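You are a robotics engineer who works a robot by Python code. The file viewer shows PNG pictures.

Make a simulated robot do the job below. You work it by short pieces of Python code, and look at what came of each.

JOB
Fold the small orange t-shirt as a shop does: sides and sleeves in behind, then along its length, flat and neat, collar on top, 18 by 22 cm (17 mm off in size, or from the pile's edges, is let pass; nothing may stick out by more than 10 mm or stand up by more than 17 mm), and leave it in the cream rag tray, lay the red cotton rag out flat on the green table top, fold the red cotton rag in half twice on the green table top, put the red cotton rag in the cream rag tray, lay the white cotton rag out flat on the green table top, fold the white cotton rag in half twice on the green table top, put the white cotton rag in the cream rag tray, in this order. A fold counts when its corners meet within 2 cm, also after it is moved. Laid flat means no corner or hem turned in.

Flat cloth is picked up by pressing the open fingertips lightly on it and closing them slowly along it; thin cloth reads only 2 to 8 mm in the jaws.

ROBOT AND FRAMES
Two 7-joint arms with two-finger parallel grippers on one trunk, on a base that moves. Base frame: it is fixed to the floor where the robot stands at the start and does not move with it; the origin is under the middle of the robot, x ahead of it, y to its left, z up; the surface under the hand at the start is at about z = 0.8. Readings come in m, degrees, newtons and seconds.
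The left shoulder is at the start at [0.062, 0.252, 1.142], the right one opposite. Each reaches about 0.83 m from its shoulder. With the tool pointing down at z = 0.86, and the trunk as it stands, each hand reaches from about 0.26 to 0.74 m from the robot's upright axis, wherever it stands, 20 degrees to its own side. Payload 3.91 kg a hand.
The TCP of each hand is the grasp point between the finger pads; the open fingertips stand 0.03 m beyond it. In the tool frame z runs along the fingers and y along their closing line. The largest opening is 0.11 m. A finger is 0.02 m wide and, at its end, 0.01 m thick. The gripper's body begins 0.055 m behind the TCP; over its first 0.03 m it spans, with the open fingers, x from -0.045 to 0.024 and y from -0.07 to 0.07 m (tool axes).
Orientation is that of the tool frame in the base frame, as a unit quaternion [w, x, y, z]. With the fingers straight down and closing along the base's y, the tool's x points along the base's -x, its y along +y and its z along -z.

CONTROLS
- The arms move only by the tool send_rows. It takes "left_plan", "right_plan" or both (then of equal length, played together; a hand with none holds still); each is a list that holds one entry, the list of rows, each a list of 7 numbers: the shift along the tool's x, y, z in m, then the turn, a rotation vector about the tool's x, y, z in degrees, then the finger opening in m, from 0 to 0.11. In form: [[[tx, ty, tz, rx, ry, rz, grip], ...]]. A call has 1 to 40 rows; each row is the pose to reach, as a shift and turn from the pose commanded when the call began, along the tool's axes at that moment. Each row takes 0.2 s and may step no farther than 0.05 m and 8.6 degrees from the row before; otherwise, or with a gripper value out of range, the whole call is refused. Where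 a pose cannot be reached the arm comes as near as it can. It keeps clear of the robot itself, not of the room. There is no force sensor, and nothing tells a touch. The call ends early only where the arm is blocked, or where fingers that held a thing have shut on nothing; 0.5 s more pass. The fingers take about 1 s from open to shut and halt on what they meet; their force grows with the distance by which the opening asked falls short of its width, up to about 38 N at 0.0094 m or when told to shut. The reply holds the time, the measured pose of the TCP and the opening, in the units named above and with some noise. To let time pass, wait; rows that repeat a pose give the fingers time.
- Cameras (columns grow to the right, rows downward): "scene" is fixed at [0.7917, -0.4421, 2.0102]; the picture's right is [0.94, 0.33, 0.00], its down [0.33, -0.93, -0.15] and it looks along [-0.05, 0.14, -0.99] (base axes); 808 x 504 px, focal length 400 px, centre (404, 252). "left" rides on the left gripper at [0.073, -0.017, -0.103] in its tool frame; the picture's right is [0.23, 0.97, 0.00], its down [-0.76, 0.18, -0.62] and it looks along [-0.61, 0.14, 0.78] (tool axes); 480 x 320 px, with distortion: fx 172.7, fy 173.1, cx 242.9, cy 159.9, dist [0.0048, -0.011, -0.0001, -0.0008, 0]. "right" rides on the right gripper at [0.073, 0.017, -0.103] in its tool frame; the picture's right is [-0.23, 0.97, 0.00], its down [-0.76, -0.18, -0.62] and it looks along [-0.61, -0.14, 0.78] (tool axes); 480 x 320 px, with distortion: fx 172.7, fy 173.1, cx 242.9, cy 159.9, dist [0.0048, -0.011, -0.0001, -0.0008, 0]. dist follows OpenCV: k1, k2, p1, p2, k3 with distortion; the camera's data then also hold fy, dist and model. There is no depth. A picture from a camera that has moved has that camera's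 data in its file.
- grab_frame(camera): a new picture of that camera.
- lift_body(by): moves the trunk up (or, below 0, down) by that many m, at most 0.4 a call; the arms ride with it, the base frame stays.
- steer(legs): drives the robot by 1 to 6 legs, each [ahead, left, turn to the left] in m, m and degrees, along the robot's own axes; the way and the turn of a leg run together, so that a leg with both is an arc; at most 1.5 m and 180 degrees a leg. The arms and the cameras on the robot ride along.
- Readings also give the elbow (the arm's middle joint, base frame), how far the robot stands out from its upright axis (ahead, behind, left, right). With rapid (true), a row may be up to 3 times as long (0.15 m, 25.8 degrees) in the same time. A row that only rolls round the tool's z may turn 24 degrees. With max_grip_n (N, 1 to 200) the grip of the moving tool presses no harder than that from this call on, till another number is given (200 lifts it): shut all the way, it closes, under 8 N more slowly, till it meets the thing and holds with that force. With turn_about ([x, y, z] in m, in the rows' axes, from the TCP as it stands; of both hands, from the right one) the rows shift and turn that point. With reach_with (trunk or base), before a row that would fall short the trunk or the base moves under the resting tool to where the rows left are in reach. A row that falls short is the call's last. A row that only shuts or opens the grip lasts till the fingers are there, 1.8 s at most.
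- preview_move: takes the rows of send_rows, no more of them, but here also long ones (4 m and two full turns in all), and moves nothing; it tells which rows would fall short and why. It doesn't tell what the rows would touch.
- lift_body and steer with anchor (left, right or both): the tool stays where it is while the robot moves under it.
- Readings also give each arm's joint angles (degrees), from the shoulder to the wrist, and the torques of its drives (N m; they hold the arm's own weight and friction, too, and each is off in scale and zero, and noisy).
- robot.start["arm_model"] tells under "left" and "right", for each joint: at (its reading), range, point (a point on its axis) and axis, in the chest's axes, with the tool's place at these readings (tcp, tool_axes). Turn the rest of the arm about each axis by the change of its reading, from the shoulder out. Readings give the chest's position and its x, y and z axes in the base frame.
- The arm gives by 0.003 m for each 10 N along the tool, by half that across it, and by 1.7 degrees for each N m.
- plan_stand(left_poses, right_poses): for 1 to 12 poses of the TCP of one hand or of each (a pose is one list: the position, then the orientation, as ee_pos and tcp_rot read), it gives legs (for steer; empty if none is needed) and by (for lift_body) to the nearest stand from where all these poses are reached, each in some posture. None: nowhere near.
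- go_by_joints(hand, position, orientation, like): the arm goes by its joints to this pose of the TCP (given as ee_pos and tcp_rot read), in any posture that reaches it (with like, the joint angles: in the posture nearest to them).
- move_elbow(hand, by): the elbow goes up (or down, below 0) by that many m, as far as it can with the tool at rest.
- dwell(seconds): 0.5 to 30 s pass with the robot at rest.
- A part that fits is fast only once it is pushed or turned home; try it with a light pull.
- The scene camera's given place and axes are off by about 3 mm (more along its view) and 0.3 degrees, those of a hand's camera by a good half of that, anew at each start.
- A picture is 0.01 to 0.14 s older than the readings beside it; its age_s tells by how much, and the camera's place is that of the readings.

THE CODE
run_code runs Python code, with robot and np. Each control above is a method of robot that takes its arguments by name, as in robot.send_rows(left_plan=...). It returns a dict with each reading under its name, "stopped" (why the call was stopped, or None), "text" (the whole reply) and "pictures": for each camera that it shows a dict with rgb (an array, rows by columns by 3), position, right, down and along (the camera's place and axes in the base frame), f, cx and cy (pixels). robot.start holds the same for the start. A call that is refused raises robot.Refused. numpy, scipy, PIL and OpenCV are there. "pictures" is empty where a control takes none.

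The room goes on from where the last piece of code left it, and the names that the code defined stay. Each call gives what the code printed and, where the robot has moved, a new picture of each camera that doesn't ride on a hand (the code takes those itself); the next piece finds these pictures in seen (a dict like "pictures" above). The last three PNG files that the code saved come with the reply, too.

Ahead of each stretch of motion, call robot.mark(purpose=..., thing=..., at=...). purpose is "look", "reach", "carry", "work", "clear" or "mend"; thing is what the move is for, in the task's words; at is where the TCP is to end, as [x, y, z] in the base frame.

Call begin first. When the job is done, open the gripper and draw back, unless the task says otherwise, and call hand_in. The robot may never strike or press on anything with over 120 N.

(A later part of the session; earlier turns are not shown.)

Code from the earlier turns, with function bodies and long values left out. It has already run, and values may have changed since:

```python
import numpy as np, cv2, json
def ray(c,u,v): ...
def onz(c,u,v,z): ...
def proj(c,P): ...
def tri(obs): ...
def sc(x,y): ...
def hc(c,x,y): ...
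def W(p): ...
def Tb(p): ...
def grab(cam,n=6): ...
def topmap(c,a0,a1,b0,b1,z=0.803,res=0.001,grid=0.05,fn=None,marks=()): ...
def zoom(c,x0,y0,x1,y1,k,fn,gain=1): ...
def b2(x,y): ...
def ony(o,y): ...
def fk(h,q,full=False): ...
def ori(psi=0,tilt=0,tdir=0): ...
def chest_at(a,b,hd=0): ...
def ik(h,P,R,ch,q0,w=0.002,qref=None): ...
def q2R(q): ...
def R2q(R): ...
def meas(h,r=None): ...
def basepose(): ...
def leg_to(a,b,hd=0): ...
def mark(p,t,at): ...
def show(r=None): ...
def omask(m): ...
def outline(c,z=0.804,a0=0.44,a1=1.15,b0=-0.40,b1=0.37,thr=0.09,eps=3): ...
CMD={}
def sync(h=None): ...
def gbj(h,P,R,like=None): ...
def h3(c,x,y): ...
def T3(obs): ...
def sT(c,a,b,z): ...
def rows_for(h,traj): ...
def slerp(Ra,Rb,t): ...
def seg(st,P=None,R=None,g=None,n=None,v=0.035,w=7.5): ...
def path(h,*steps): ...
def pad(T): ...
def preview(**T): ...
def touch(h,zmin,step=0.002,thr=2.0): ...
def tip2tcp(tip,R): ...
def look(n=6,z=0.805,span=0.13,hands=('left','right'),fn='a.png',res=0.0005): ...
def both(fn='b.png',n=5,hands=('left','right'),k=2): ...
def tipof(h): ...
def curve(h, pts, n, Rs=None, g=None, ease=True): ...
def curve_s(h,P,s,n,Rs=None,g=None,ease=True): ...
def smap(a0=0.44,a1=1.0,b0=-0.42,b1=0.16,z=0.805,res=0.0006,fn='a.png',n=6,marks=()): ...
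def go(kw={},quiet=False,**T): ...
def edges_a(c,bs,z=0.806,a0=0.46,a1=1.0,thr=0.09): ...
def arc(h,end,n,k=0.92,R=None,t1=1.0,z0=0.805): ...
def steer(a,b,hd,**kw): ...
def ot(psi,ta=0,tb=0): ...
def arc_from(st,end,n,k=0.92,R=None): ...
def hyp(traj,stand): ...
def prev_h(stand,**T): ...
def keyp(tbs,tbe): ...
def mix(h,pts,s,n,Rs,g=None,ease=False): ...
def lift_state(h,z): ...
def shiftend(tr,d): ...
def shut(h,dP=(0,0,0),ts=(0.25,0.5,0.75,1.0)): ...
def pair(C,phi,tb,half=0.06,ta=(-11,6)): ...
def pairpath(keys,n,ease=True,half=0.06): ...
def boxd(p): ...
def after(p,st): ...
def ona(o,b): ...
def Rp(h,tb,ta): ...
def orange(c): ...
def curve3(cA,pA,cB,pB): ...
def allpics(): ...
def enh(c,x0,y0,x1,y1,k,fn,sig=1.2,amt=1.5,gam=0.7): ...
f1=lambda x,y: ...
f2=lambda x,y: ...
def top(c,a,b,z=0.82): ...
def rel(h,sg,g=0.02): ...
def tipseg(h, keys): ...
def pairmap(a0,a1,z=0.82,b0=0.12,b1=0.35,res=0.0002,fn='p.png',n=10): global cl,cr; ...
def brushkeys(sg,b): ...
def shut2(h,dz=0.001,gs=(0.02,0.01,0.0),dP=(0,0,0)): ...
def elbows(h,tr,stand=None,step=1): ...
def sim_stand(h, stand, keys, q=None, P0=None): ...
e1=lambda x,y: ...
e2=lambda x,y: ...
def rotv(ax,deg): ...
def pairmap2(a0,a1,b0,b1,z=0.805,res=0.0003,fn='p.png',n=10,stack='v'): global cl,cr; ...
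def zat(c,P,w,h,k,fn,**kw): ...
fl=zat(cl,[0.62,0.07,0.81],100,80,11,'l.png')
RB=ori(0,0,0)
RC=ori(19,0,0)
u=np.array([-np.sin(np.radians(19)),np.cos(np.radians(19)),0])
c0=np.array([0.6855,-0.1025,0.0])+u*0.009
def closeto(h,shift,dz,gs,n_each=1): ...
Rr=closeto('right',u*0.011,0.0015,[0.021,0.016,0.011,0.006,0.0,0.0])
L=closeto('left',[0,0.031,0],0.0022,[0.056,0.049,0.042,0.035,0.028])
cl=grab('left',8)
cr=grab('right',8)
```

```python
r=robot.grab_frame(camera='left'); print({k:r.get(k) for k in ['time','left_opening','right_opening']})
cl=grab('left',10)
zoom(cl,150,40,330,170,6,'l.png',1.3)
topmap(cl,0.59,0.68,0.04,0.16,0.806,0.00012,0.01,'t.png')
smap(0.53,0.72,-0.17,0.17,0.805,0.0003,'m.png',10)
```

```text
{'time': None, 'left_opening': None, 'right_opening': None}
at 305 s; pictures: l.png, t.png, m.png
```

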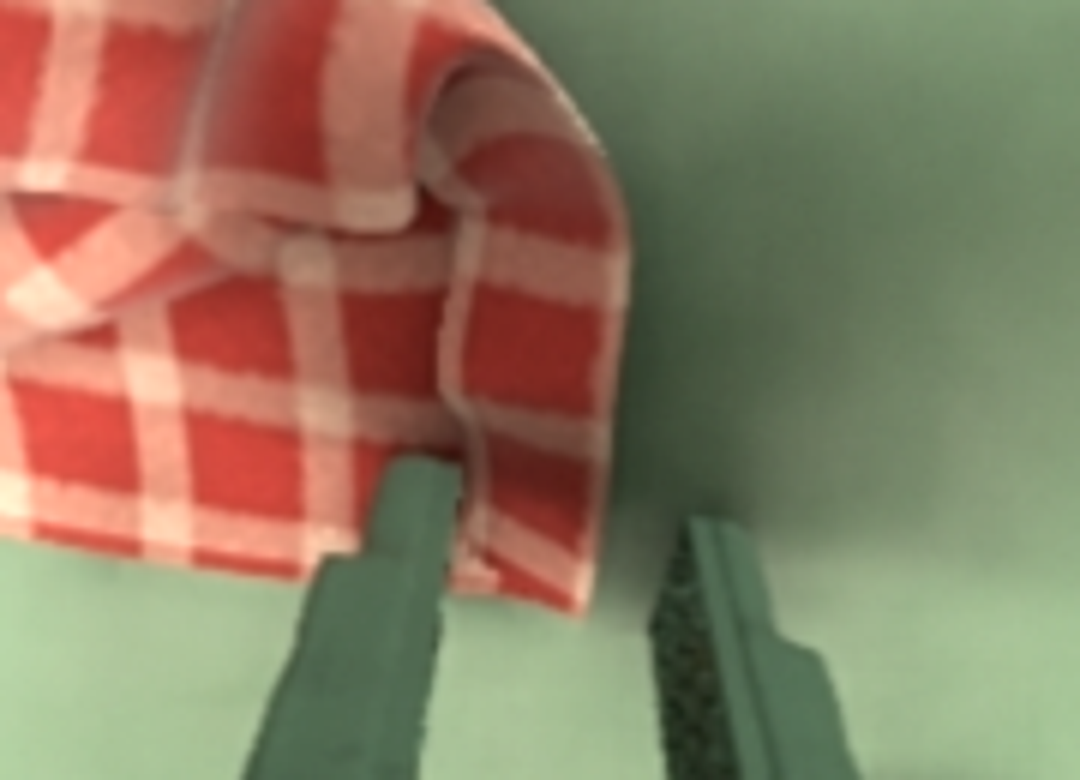

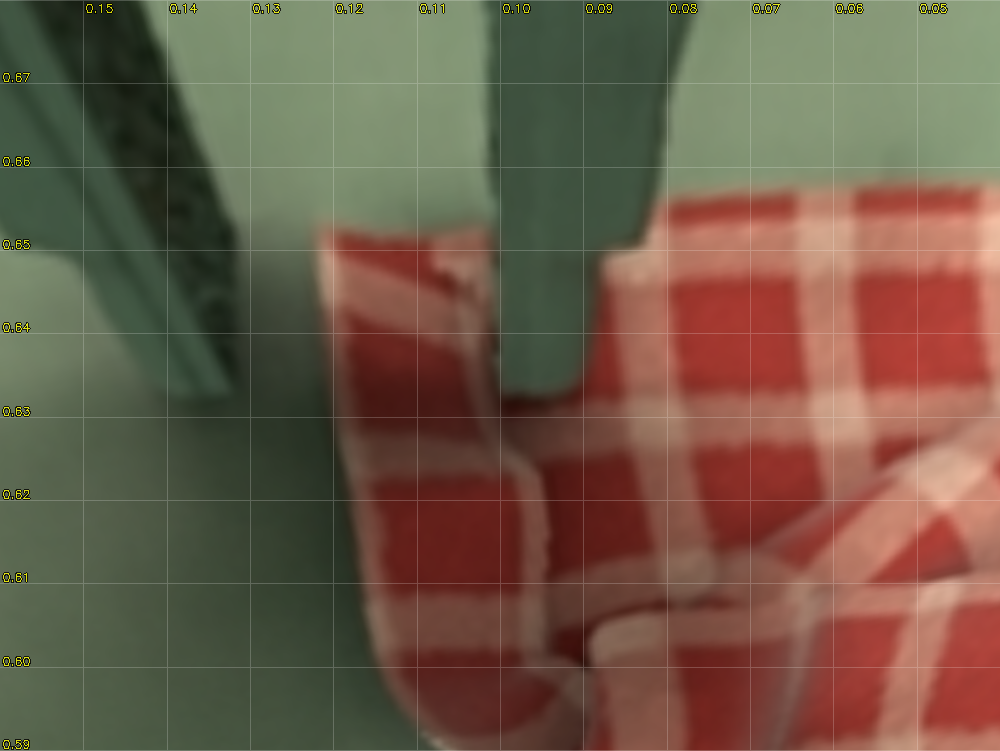

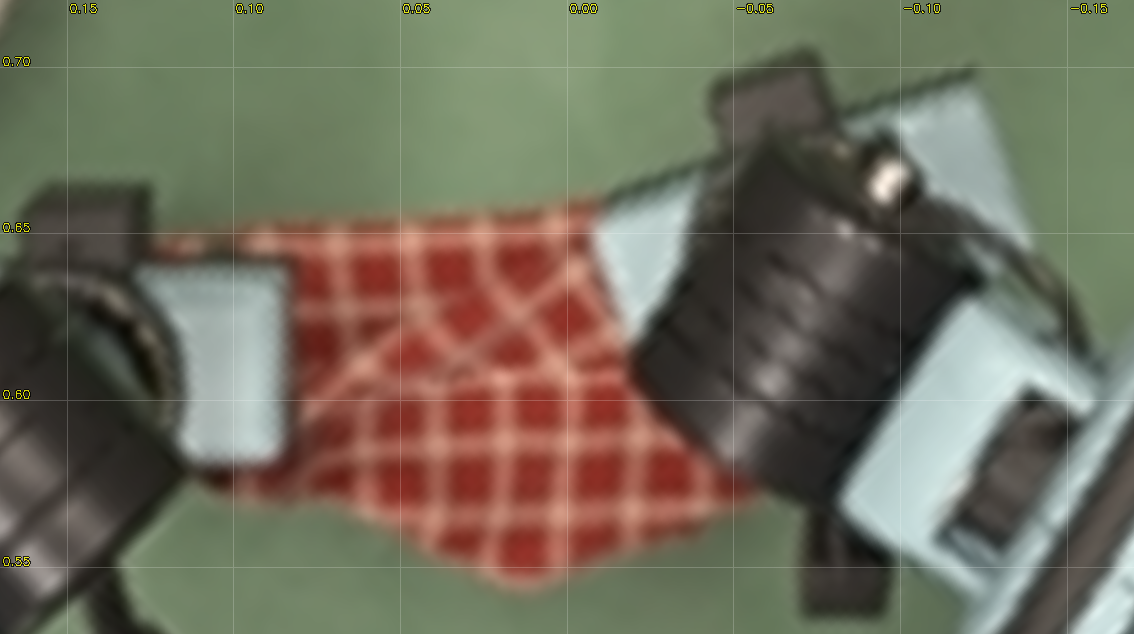

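```python
p,R,g=CMD['left']
L=path('left',dict(P=p+[0.001,0.022,0.0],n=5))
go(left=L)
cl=grab('left',10)
zoom(cl,150,40,330,170,6,'l.png',1.3)
topmap(cl,0.59,0.68,0.06,0.18,0.806,0.00012,0.01,'t.png')
```

```text
left t 306.6 tip [0.6455 0.1388 0.8045] err mm [ 0.4  0.7 -0.2] deg [ 0.  -0.1 -0.1] open 0.0271 q [ 116   50 -112   95   89  -68   45] tq [17.56, 0.61, 7.23, 0.01]
at 307 s; pictures: scene, l.png, t.png
```

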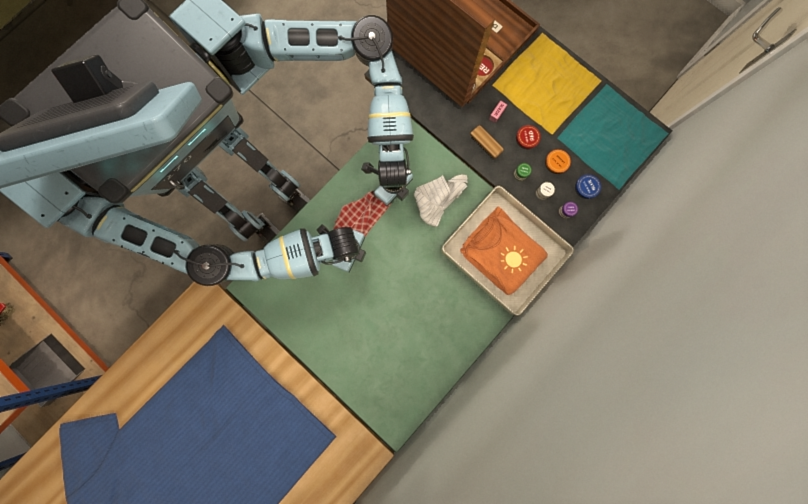

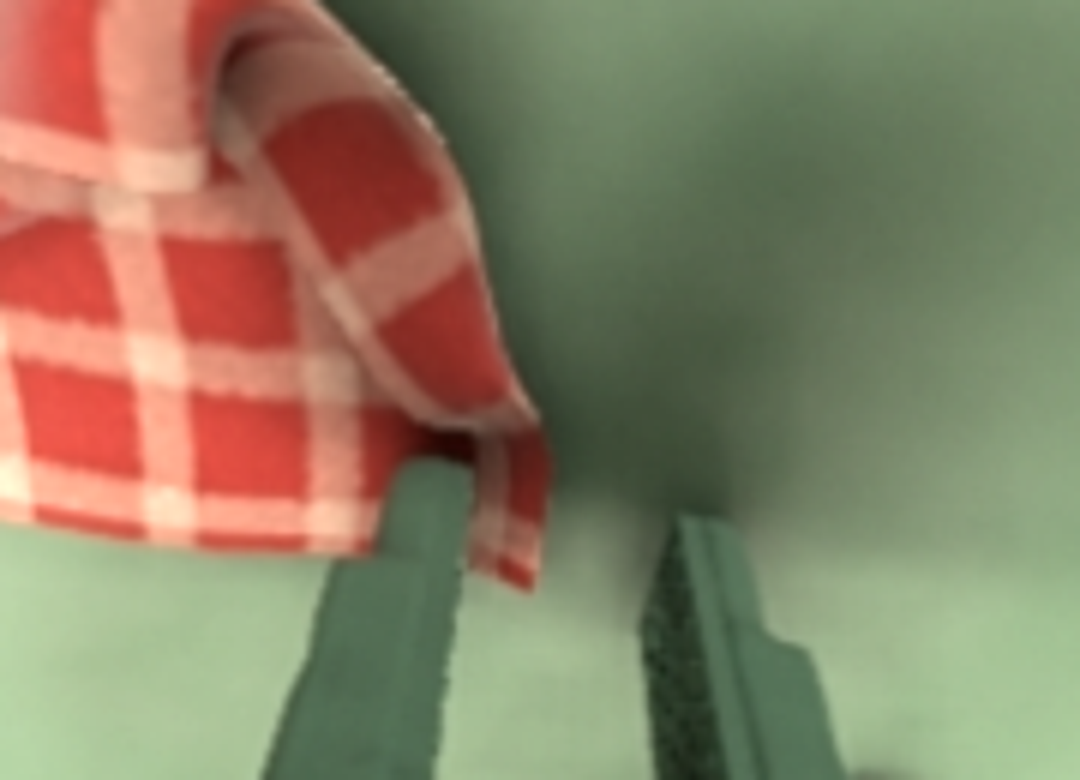

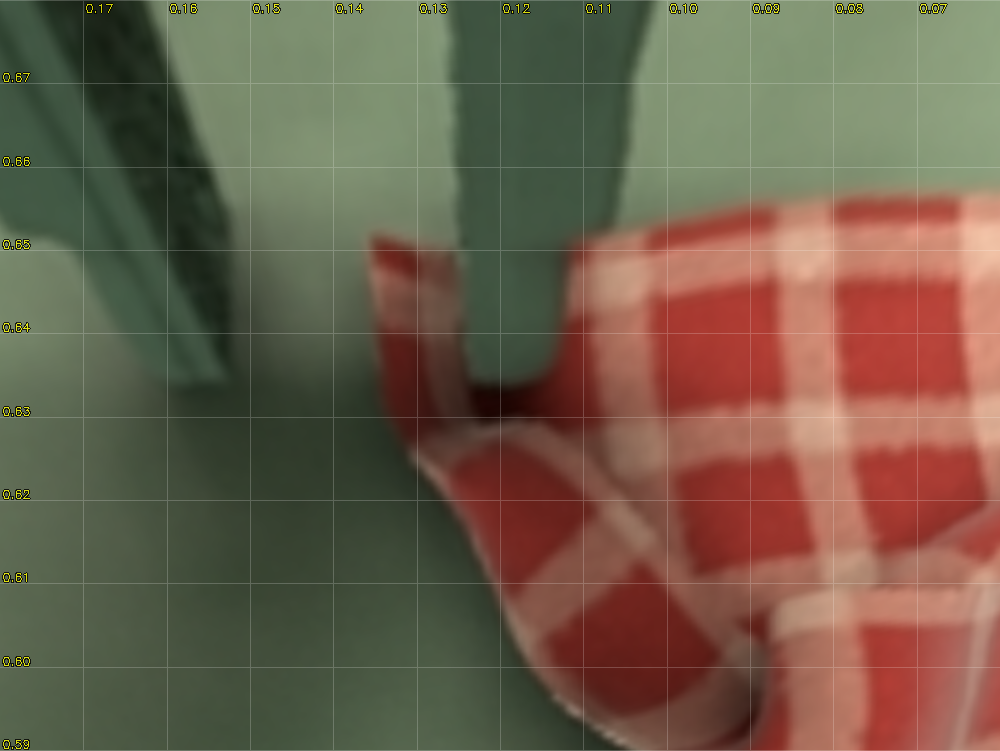

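```python
L=closeto('left',[0,-0.0095,0],-0.0015,[0.022,0.016,0.011,0.005,0.0,0.0])
go(left=L)
mark('work','red cotton rag',[0.58,-0.10,1.10])
pl=tipof('left'); pr=tipof('right'); print(pl,pr,np.linalg.norm(pl-pr))
Rl=ori(0,0,0)
L=tipseg('left',[([0.645,0.125,0.86],Rl,0.0,3),([0.62,0.075,0.99],ot(0,8,0),0.0,5),([0.585,0.005,1.065],ot(0,12,0),0.0,4)])
Rr=tipseg('right',[([0.672,-0.082,0.86],ori(14,0,0),0.0,3),([0.63,-0.132,0.99],ot(4,8,0),0.0,5),([0.585,-0.204,1.065],ot(0,12,0),0.0,4)])
preview(left=L,right=Rr)
go(left=L,right=Rr); show()
both('h.png',6)
```

```text
left t 308.3 tip [0.6448 0.1284 0.8042] err mm [-0.2 -0.1  1. ] deg [ 0.1  0.  -0.1] open 0.0077 q [ 116   49 -112   95   88  -69   46] tq [16.86, 1.24, 6.8, 0.63]
[0.645  0.1285 0.8032] [ 0.679  -0.0836  0.8015] 0.21480253246002878
every row is in reach
left t 311.3 tip [0.5855 0.0058 1.0641] err mm [ 0.6  0.8 -0.8] deg [0.  0.3 0. ] open 0.0022 q [144  44 -99 117 102 -87  72] tq [16.12, -0.37, 7.5, -2.71]
right t 311.3 tip [ 0.5854 -0.2033  1.0637] err mm [ 0.5  0.8 -1.2] deg [-0.1  0.3 -0.1] open 0.0026 q [ 127   19  -79  105   92 -100   86] tq [13.68, 0.22, 7.87, -2.04]
t 311.3 stopped None base [ 0.123 -0.169 -0.1  ] chest [ 0.168 -0.17   1.157]
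  left [0.5794 0.0058 1.0935] z [ 0.2   0.   -0.98] x [-0.98 -0.   -0.2 ] open 0.0022 q [143.8, 43.5, -99.2, 117.0, 101.5, -86.8, 72.4] elb [0.42 0.29 1.27]
  right [ 0.5793 -0.2032  1.0931] z [ 0.2  -0.   -0.98] x [-0.98  0.   -0.2 ] open 0.0026 q [126.6, 18.8, -79.3, 104.9, 91.9, -100.3, 86.2] elb [ 0.5  -0.5   1.22]
at 312 s; pictures: scene, h.png
```

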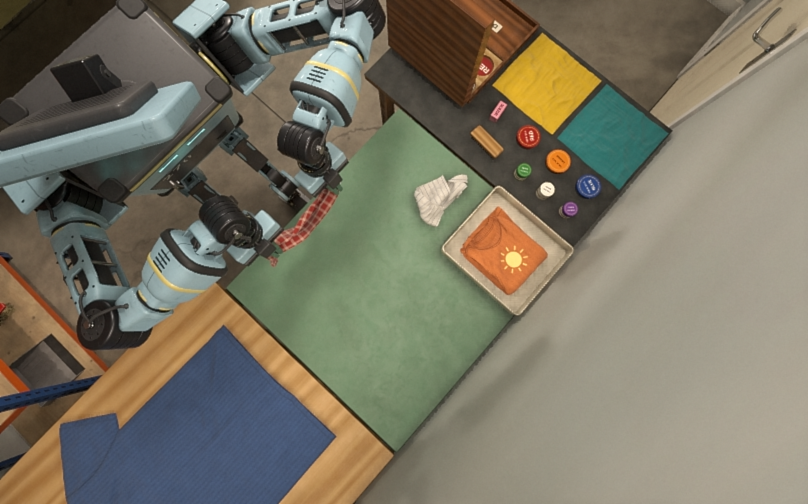

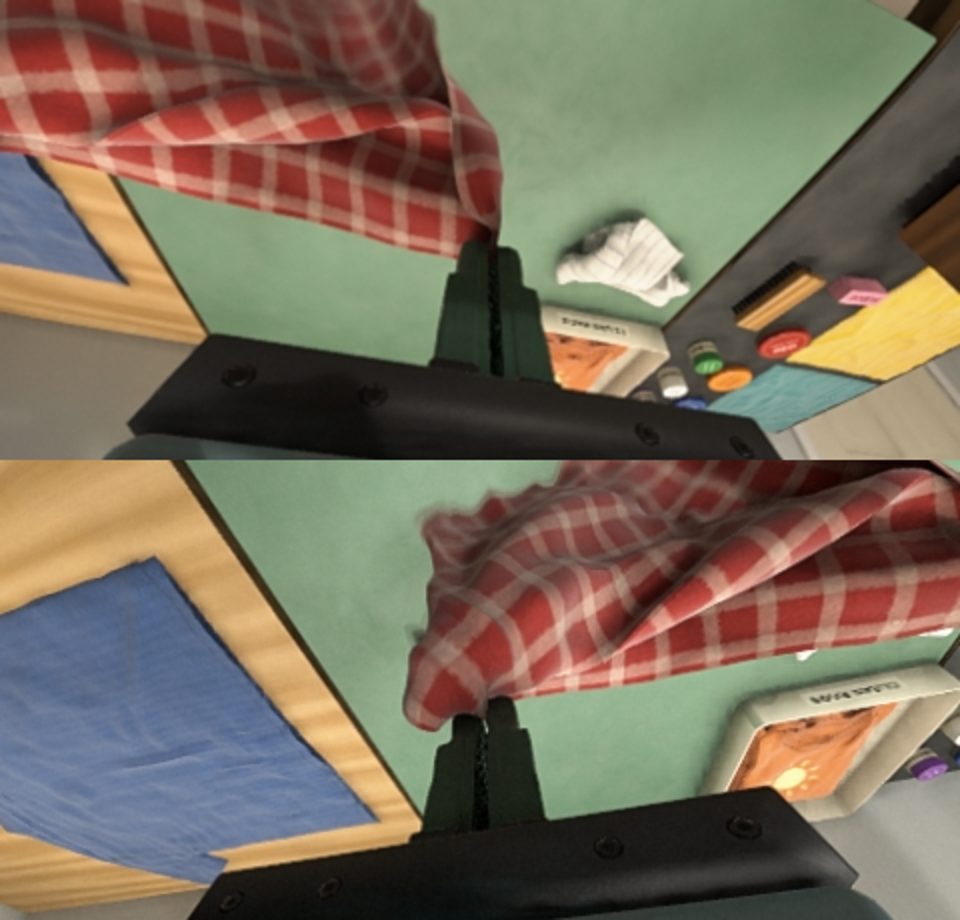

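```python
cl=grab('left',10); cr=grab('right',10)
enh(cl,0,0,280,150,4,'l.png',amt=0.5,gam=0.7); enh(cr,180,0,480,150,4,'r.png',amt=0.5,gam=0.7)
S=grab('scene',12); enh(S,255,175,355,280,9,'s.png',amt=0.6,gam=0.8)
```

```text
at 313 s; pictures: l.png, r.png, s.png
```

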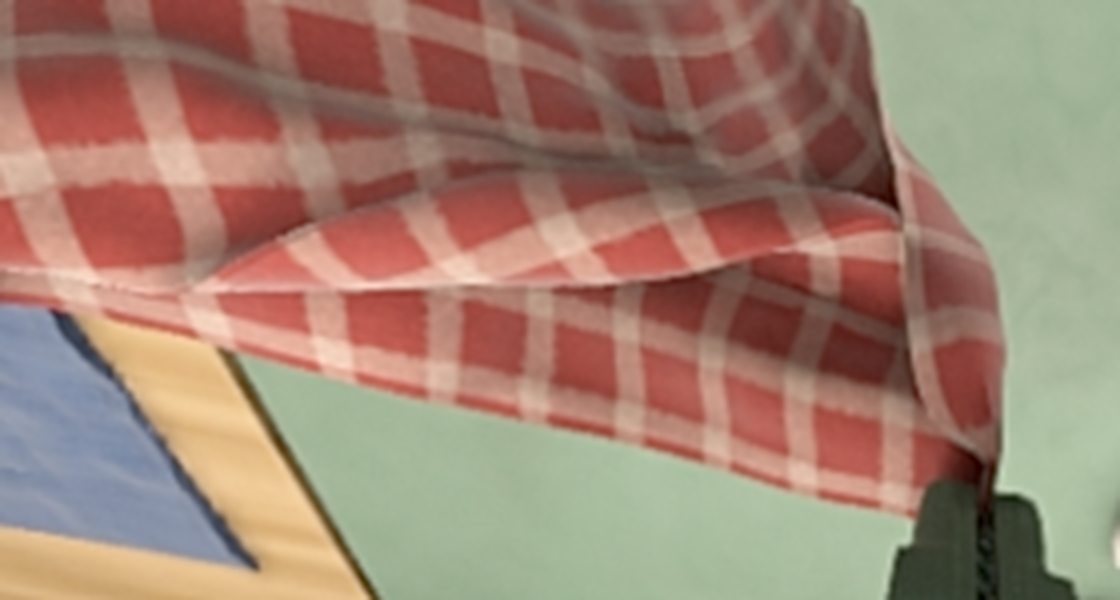

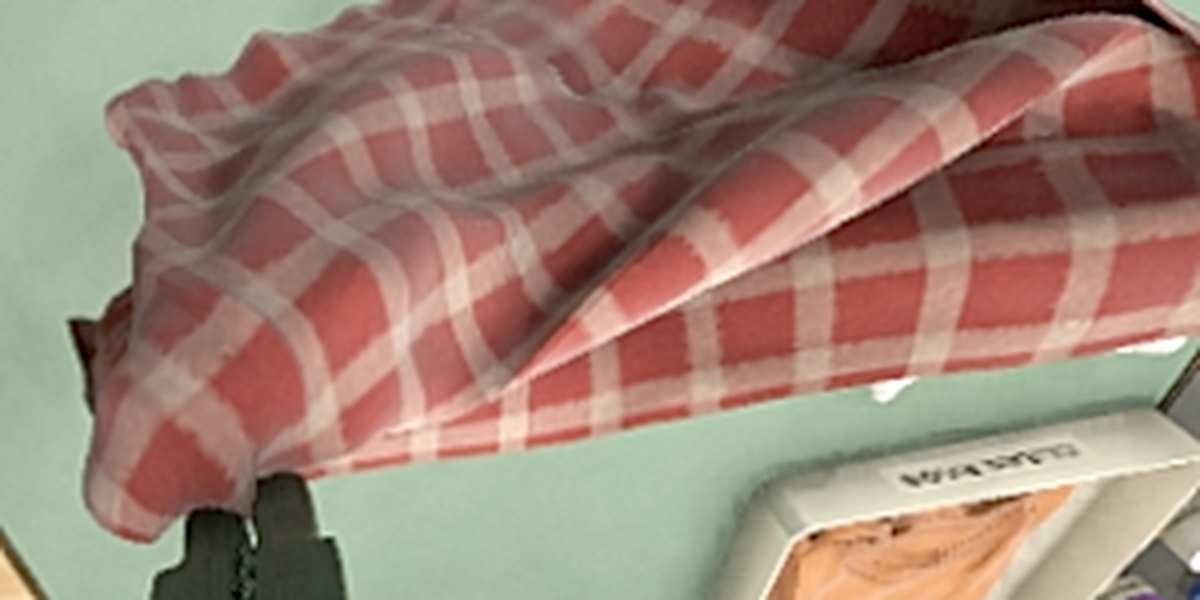

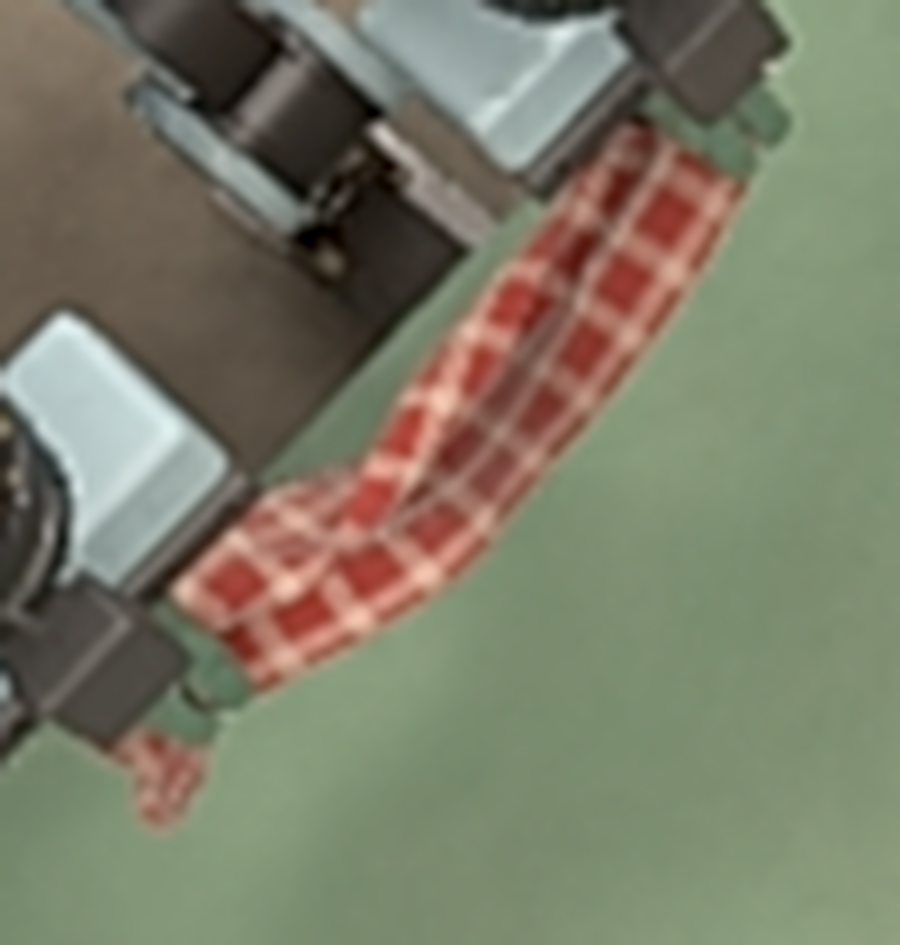

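```python
mark('work','red cotton rag',[0.75,-0.15,0.85])
keys=[(0.565,1.04,10,-0.125),(0.585,1.005,10,-0.145),(0.65,0.925,9,-0.15),(0.725,0.845,8,-0.15),(0.755,0.815,8,-0.15)]; ns=[3,2,4,4,3]
L=tipseg('left',[([a,bc+0.106,z],ot(0,ta,0),0.0,n) for (a,z,ta,bc),n in zip(keys,ns)])
Rr=tipseg('right',[([a,bc-0.106,z],ot(0,ta,0),0.0,n) for (a,z,ta,bc),n in zip(keys,ns)])
preview(left=L,right=Rr)
go(left=L,right=Rr)
smap(0.46,0.80,-0.34,0.04,0.805,0.0004,'m.png',10)
both('h.png',6)
```

```text
every row is in reach
left t 317.1 tip [ 0.7551 -0.0438  0.8144] err mm [ 0.2  0.2 -0.6] deg [-0.2  0.1  0.1] open 0.0022 q [ 114   18 -108   68   89  -67   51] tq [22.21, 0.86, 6.97, -1.05]
right t 317.1 tip [ 0.7559 -0.256   0.8143] err mm [ 0.8  0.1 -0.7] deg [-0.1 -0.2 -0.2] open 0.0026 q [104  13 -91  63  75 -77  52] tq [17.19, 0.35, 6.29, 0.37]
at 317 s; pictures: scene, m.png, h.png
```

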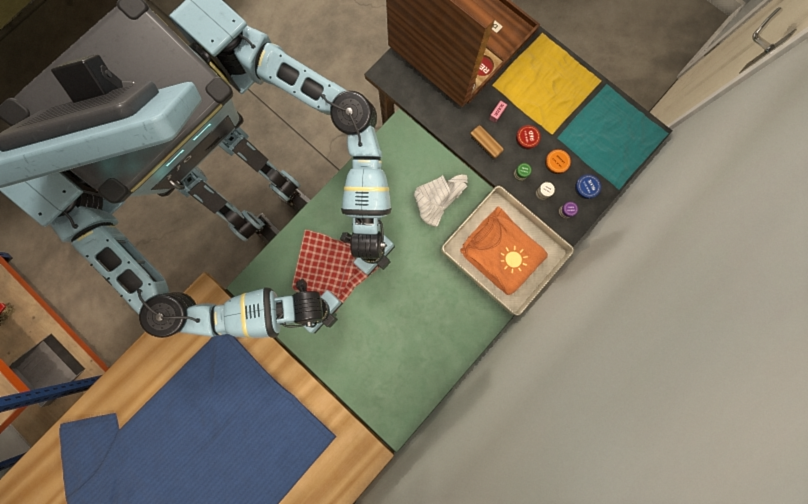

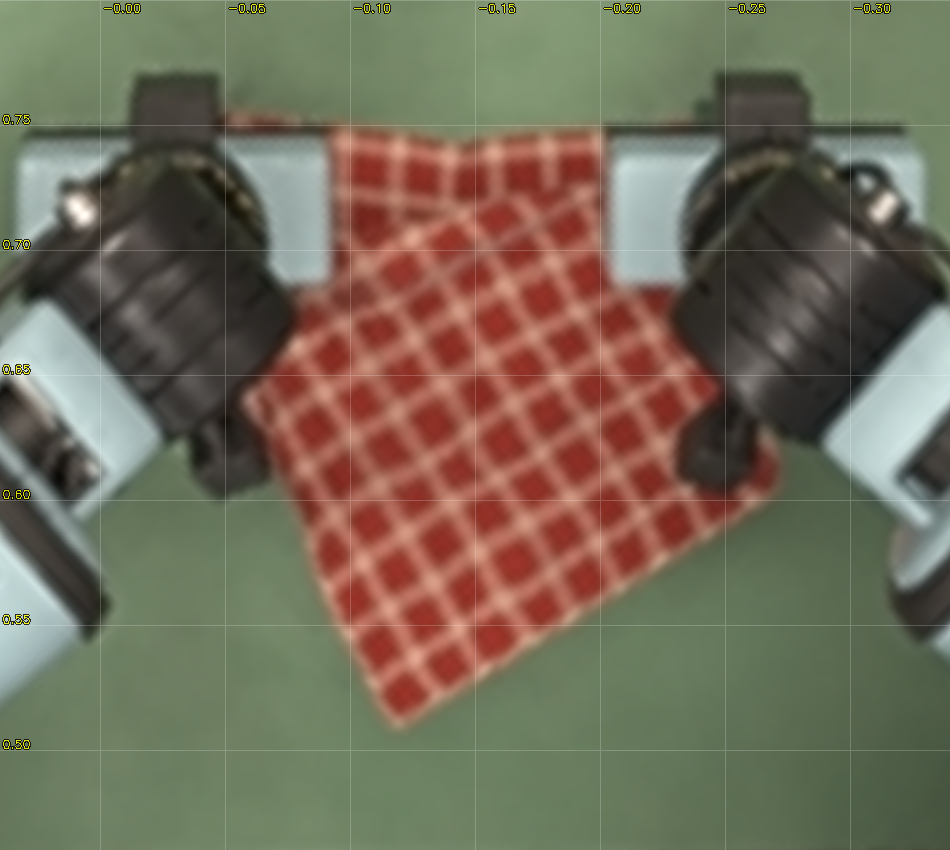

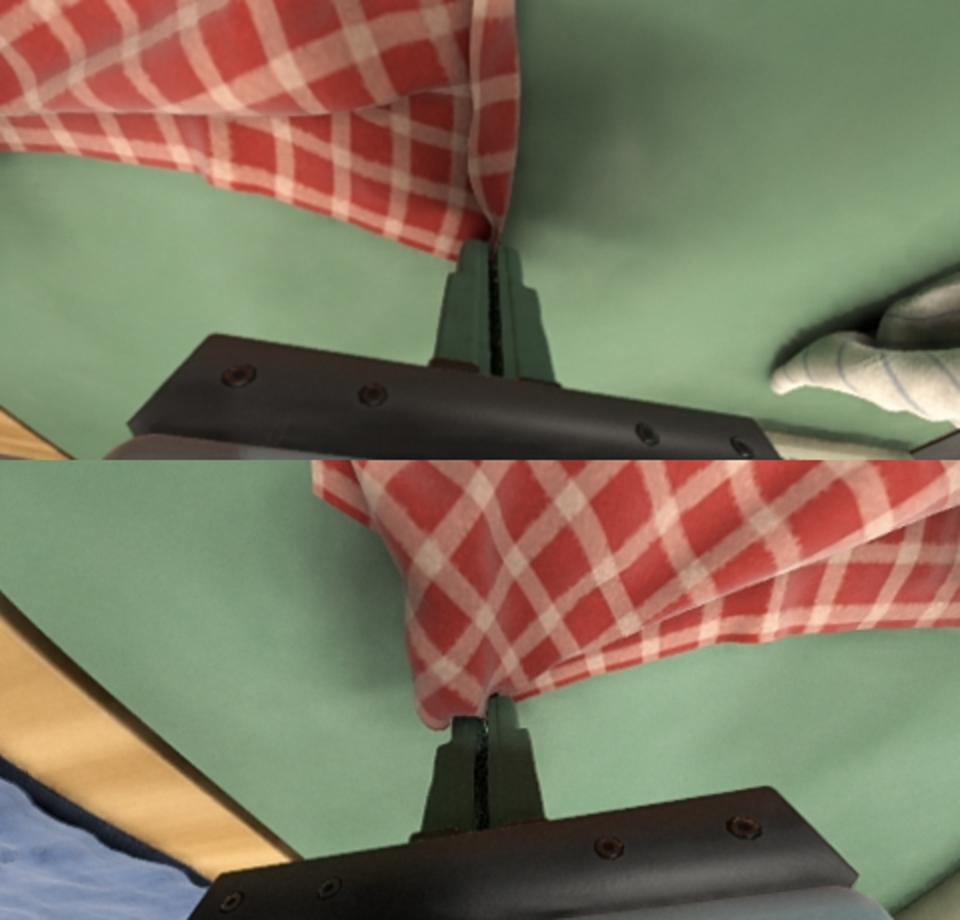

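```python
mark('reach','red cotton rag corners',[0.56,-0.2,0.92])
L=tipseg('left',[([0.755,-0.040,0.816],ot(0,8,0),0.022,2),([0.755,-0.038,0.845],ot(0,8,0),0.03,3),([0.66,-0.06,0.90],ori(10,0,0),0.03,4),([0.545,-0.085,0.895],ori(25,0,0),0.03,4)])
Rr=tipseg('right',[([0.755,-0.260,0.816],ot(0,8,0),0.022,2),([0.755,-0.262,0.845],ot(0,8,0),0.03,3),([0.70,-0.275,0.90],ori(10,0,0),0.03,4),([0.64,-0.29,0.895],ori(30,0,0),0.03,4)])
preview(left=L,right=Rr)
go(left=L,right=Rr)
pairmap2(0.49,0.78,-0.32,-0.02,0.805,0.0004,stack='h')
smap(0.46,0.80,-0.34,0.04,0.805,0.0004,'m.png',10)
```

```text
every row is in reach
left t 320.3 tip [ 0.5457 -0.0839  0.8945] err mm [ 0.8  1.  -0.5] deg [0.2 0.2 0. ] open 0.03 q [ 126   27 -108  114   94  -75  110] tq [17.38, 1.22, 7.8, -0.85]
right t 320.3 tip [ 0.6411 -0.2899  0.8938] err mm [ 1.   0.2 -1.2] deg [-0.1 -0.2 -0.2] open 0.0305 q [110  29 -88  95  85 -90  36] tq [15.34, -0.31, 8.29, -0.12]
cams [ 0.4871 -0.1304  1.0278] [ 0.5702 -0.3107  1.0265]
at 320 s; pictures: scene, p.png, m.png
```

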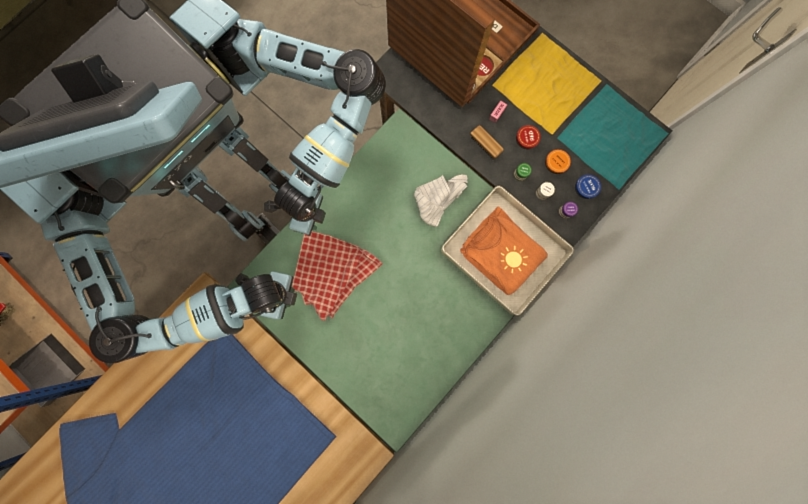

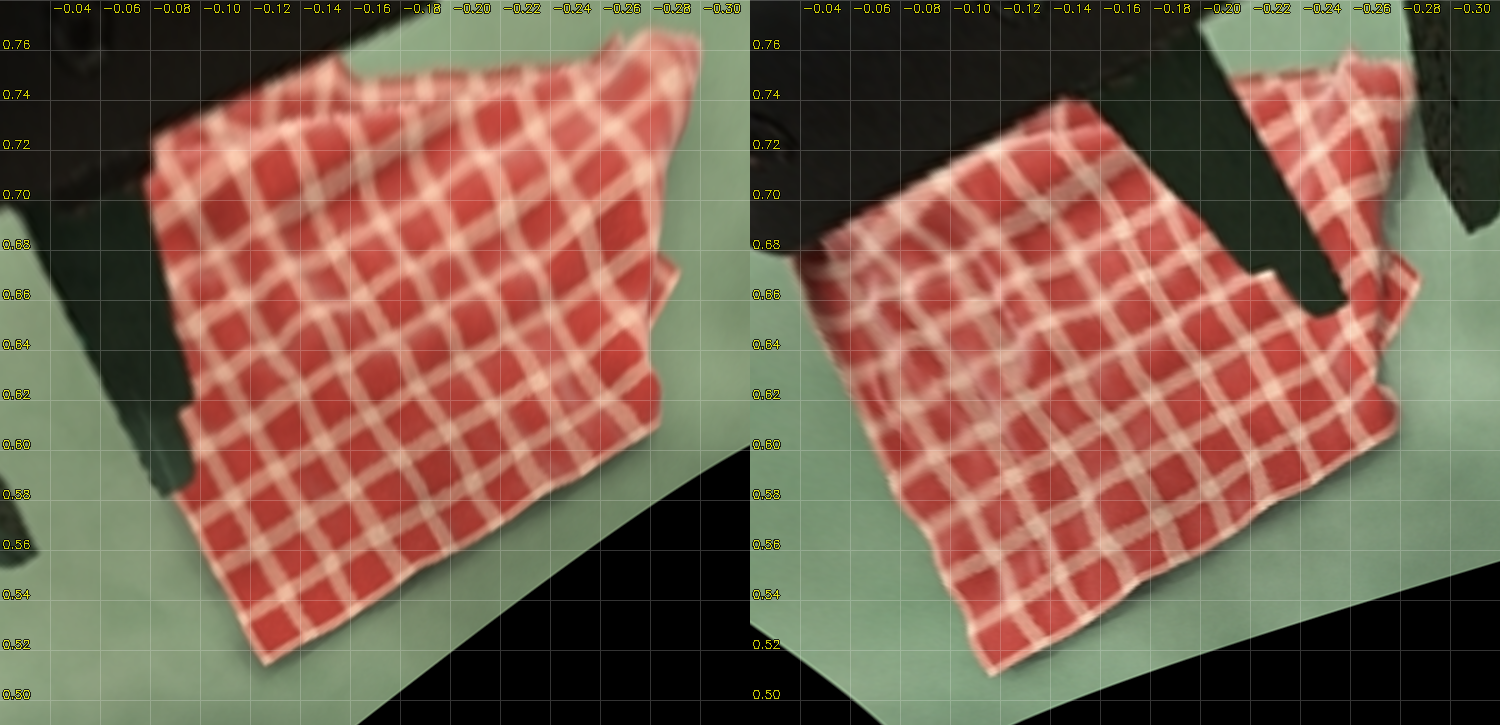

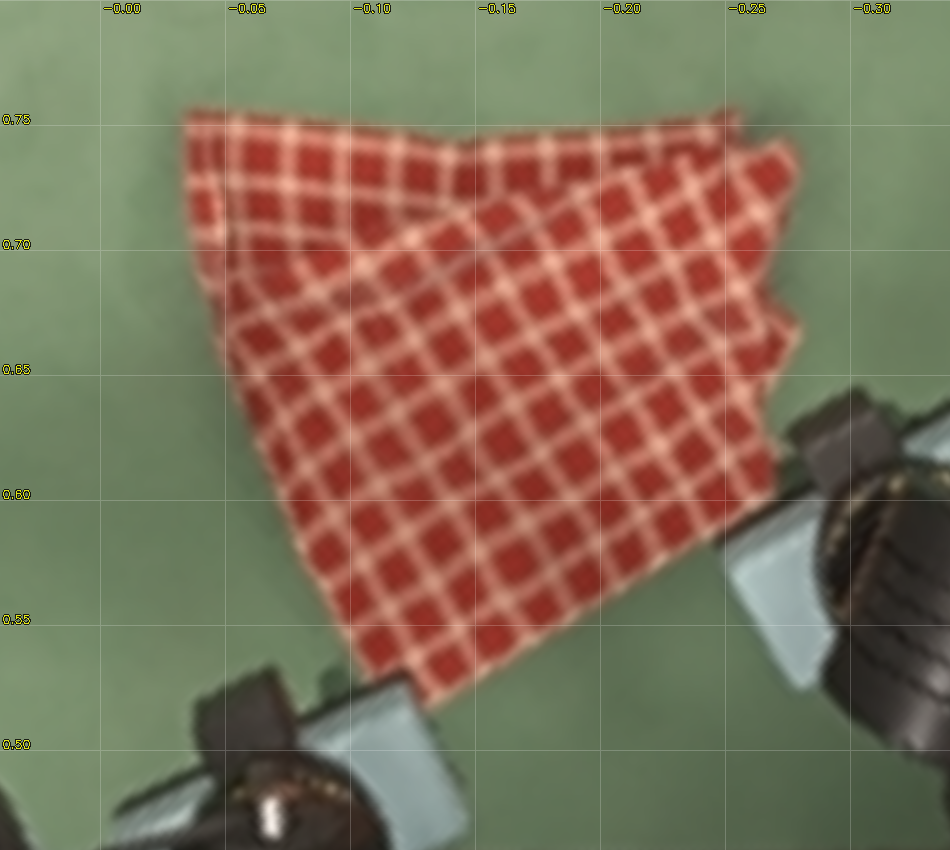

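```python
def uv(psi):
    s,c=np.sin(np.radians(psi)),np.cos(np.radians(psi)); return np.array([-s,c,0]),np.array([c,s,0])  # y (to the left), ahead
y,f=uv(31)
A=np.array([0.515,-0.125,0])
pA=A-y*0.006+f*0.007
yD,fD=uv(37)
pD=np.array([0.661,-0.288,0])-yD*0.015
L=tipseg('left',[(pA+[0,0,0.833],ori(31,0,0),0.02,5)])
Rr=tipseg('right',[(pD+[0,0,0.833],ori(37,0,0),0.02,5)])
preview(left=L,right=Rr)
go(left=L,right=Rr)
cl=grab('left',10); cr=grab('right',10)
topmap(cl,0.49,0.56,-0.17,-0.09,0.804,0.0001,0.01,'l.png')
topmap(cr,0.60,0.72,-0.33,-0.23,0.804,0.00013,0.01,'r.png')
```

```text
every row is in reach
left t 321.7 tip [ 0.5245 -0.1258  0.8322] err mm [ 0.6  0.7 -0.8] deg [ 0.2  0.2 -0.1] open 0.0211 q [ 119   19 -110  112   86  -71  124] tq [17.58, 1.59, 7.52, 0.76]
right t 321.7 tip [ 0.6712 -0.3005  0.8326] err mm [ 1.2 -0.6 -0.4] deg [ 0.   0.2 -0. ] open 0.0216 q [105  27 -90  86  81 -84  22] tq [15.17, 0.74, 7.49, 0.44]
at 322 s; pictures: scene, l.png, r.png
```

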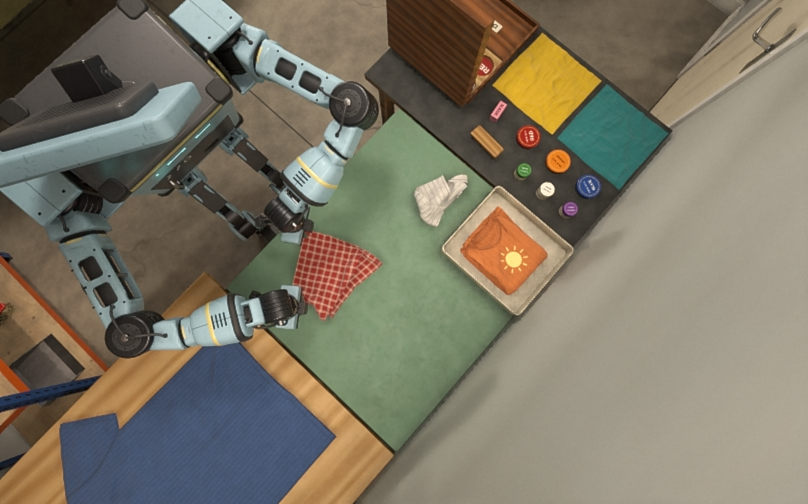

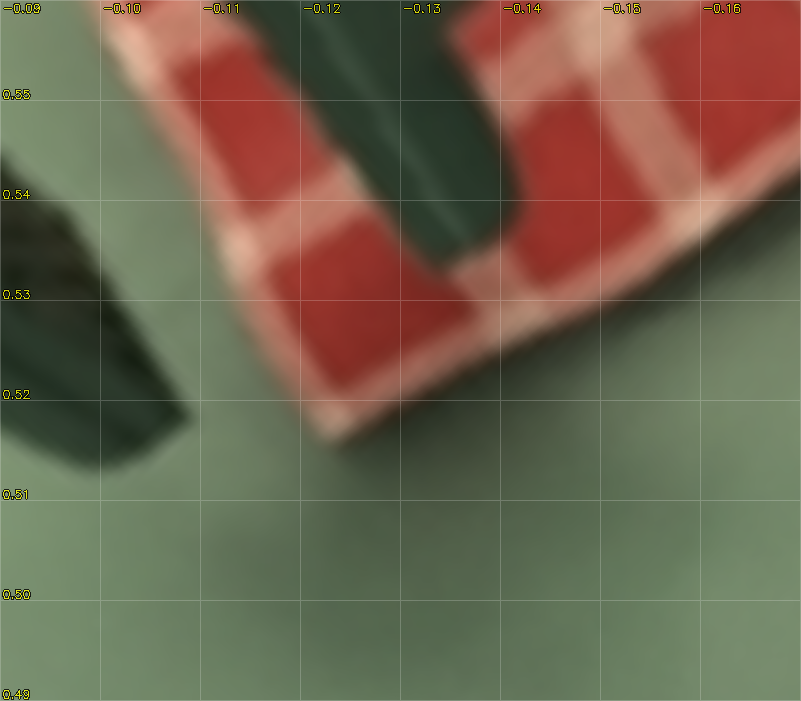

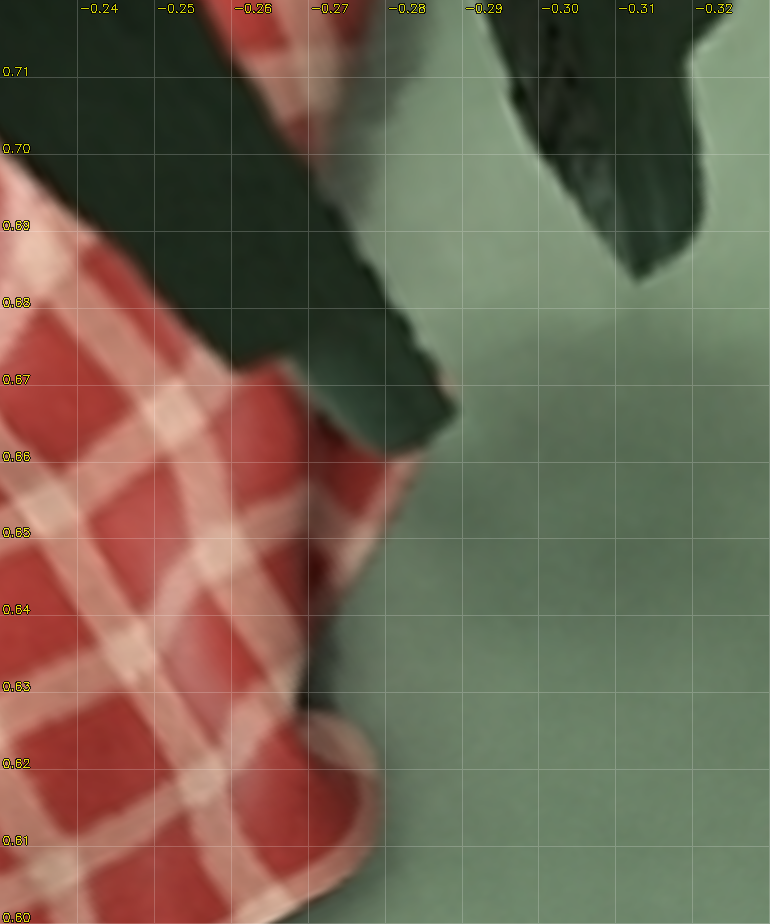

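```python
A=np.array([0.516,-0.1232,0]); pA=A-y*0.0065+f*0.007
pD=np.array([0.662,-0.2855,0])-yD*0.015
L=tipseg('left',[(pA+[-0.0005,-0.0005,0.812],ori(31,0,0),0.02,2),(pA+[-0.0005,-0.0005,0.8012],ori(31,0,0),0.02,2)])
Rr=tipseg('right',[(pD+[-0.001,0,0.812],ori(37,0,0),0.02,2),(pD+[-0.001,0,0.8015],ori(37,0,0),0.02,2)])
go(left=L,right=Rr)
cl=grab('left',6); zoom(cl,170,50,330,160,5,'l.png',1.2)
L=closeto('left',-y*0.008,0.0005,[0.016,0.012,0.008,0.004,0.0,0.0])
go(left=L)
mark('work','red cotton rag corner',[0.65,-0.335,0.832])
p,R,g=CMD['right']
Rr=path('right',dict(P=p+[-0.018,-0.036,0.0005],n=6),dict(P=p+[-0.018,-0.036,0.02],n=2))
go(right=Rr)
cr=grab('right',10)
topmap(cr,0.58,0.72,-0.36,-0.23,0.804,0.00014,0.01,'r.png')
smap(0.46,0.80,-0.38,0.0,0.805,0.0004,'m.png',10)
```

```text
left t 322.7 tip [ 0.5255 -0.1253  0.8037] err mm [0.6 0.4 2.5] deg [-0.   0.  -0.1] open 0.0209 q [ 117   18 -113  110   83  -68  124] tq [14.36, 0.99, 5.18, 0.48]
right t 322.7 tip [ 0.671  -0.2977  0.8038] err mm [ 0.9 -0.3  2.3] deg [ 0.1 -0.1 -0.1] open 0.0214 q [103  26 -92  84  80 -81  22] tq [12.95, -0.11, 6.12, -0.06]
left t 324.1 tip [ 0.5291 -0.1321  0.8038] err mm [0.  0.5 2.1] deg [-0.2 -0.2 -0.2] open 0.0 q [ 116   18 -112  109   83  -69  124] tq [15.14, 1.0, 5.25, 1.06]
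right t 326.0 tip [ 0.6526 -0.3338  0.821 ] err mm [ 0.6 -0.3 -0.5] deg [ 0.  -0.  -0.1] open 0.0216 q [104  33 -91  92  80 -83  22] tq [15.02, 0.59, 7.59, 0.21]
at 326 s; pictures: scene, l.png, r.png, m.png
```

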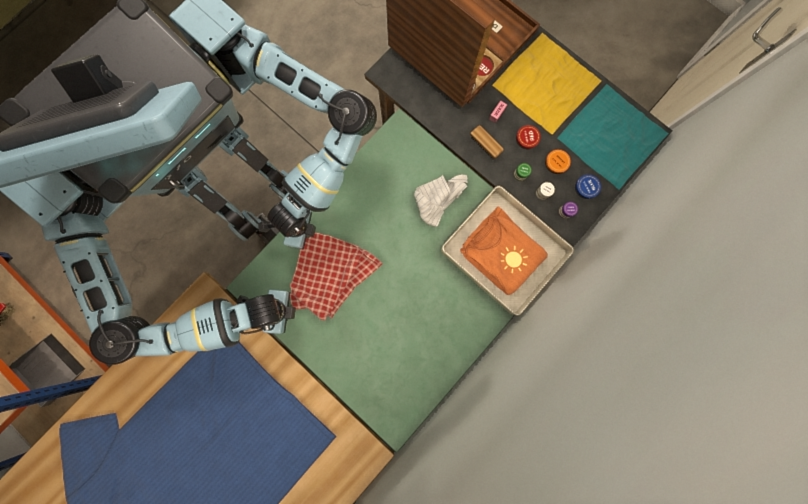

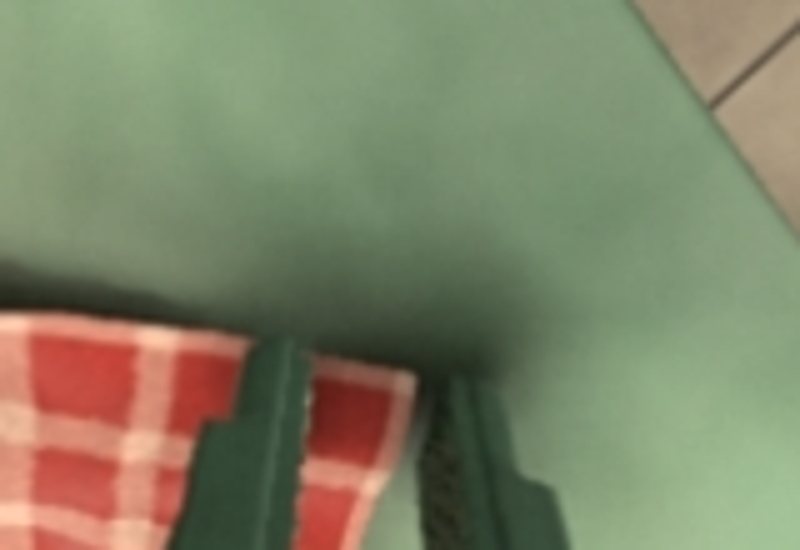

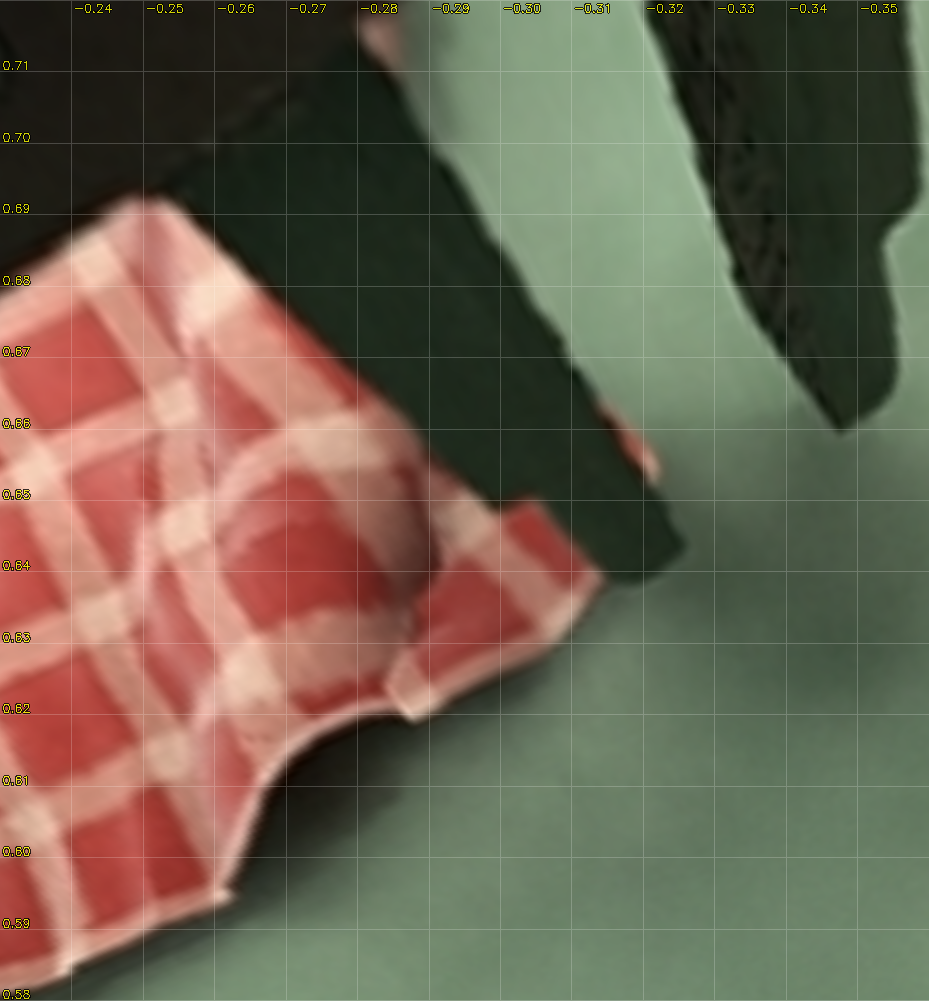

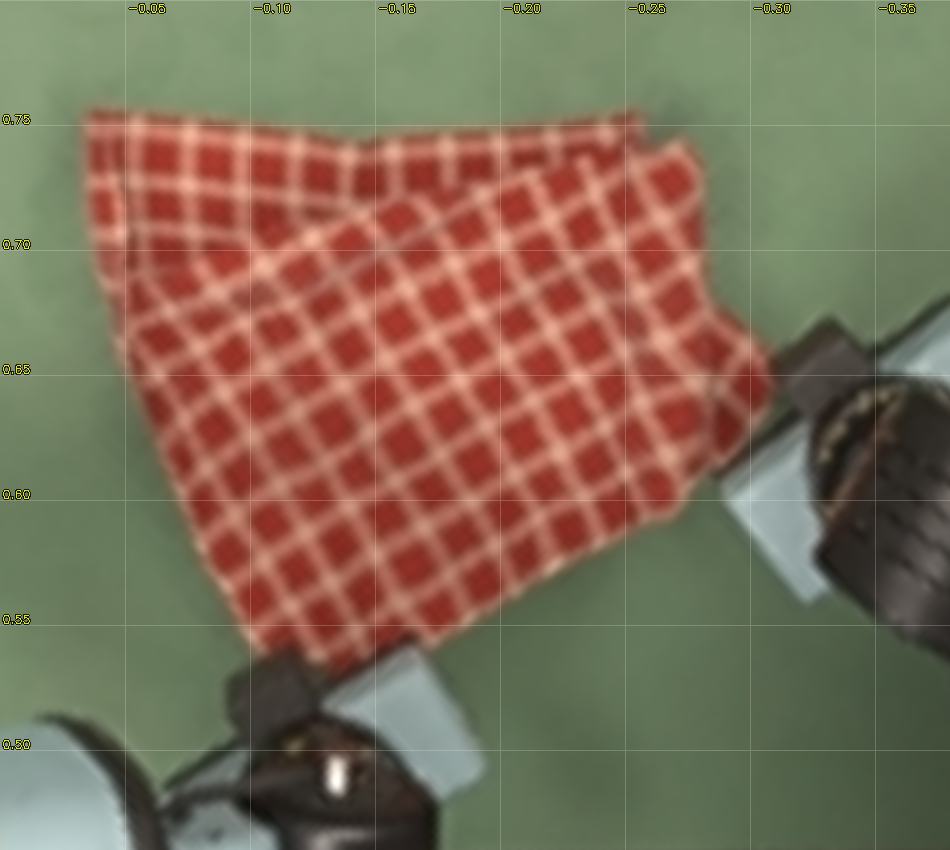

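```python
cl=grab('left',10); zoom(cl,190,70,310,160,8,'l.png',1.4); show()
```

```text
t 326.0 stopped None base [ 0.123 -0.169 -0.1  ] chest [ 0.167 -0.171  1.155]
  left [ 0.529  -0.132   0.8338] z [ 0. -0. -1.] x [-0.86 -0.51 -0.  ] open 0.0 q [116.4, 17.5, -112.5, 108.8, 82.8, -68.7, 123.5] elb [0.51 0.15 1.14]
  right [ 0.6526 -0.3338  0.851 ] z [ 0.  0. -1.] x [-0.8 -0.6  0. ] open 0.0216 q [104.0, 33.2, -91.3, 92.0, 79.8, -82.7, 22.5] elb [ 0.47 -0.58  1.09]
at 326 s; pictures: l.png
```

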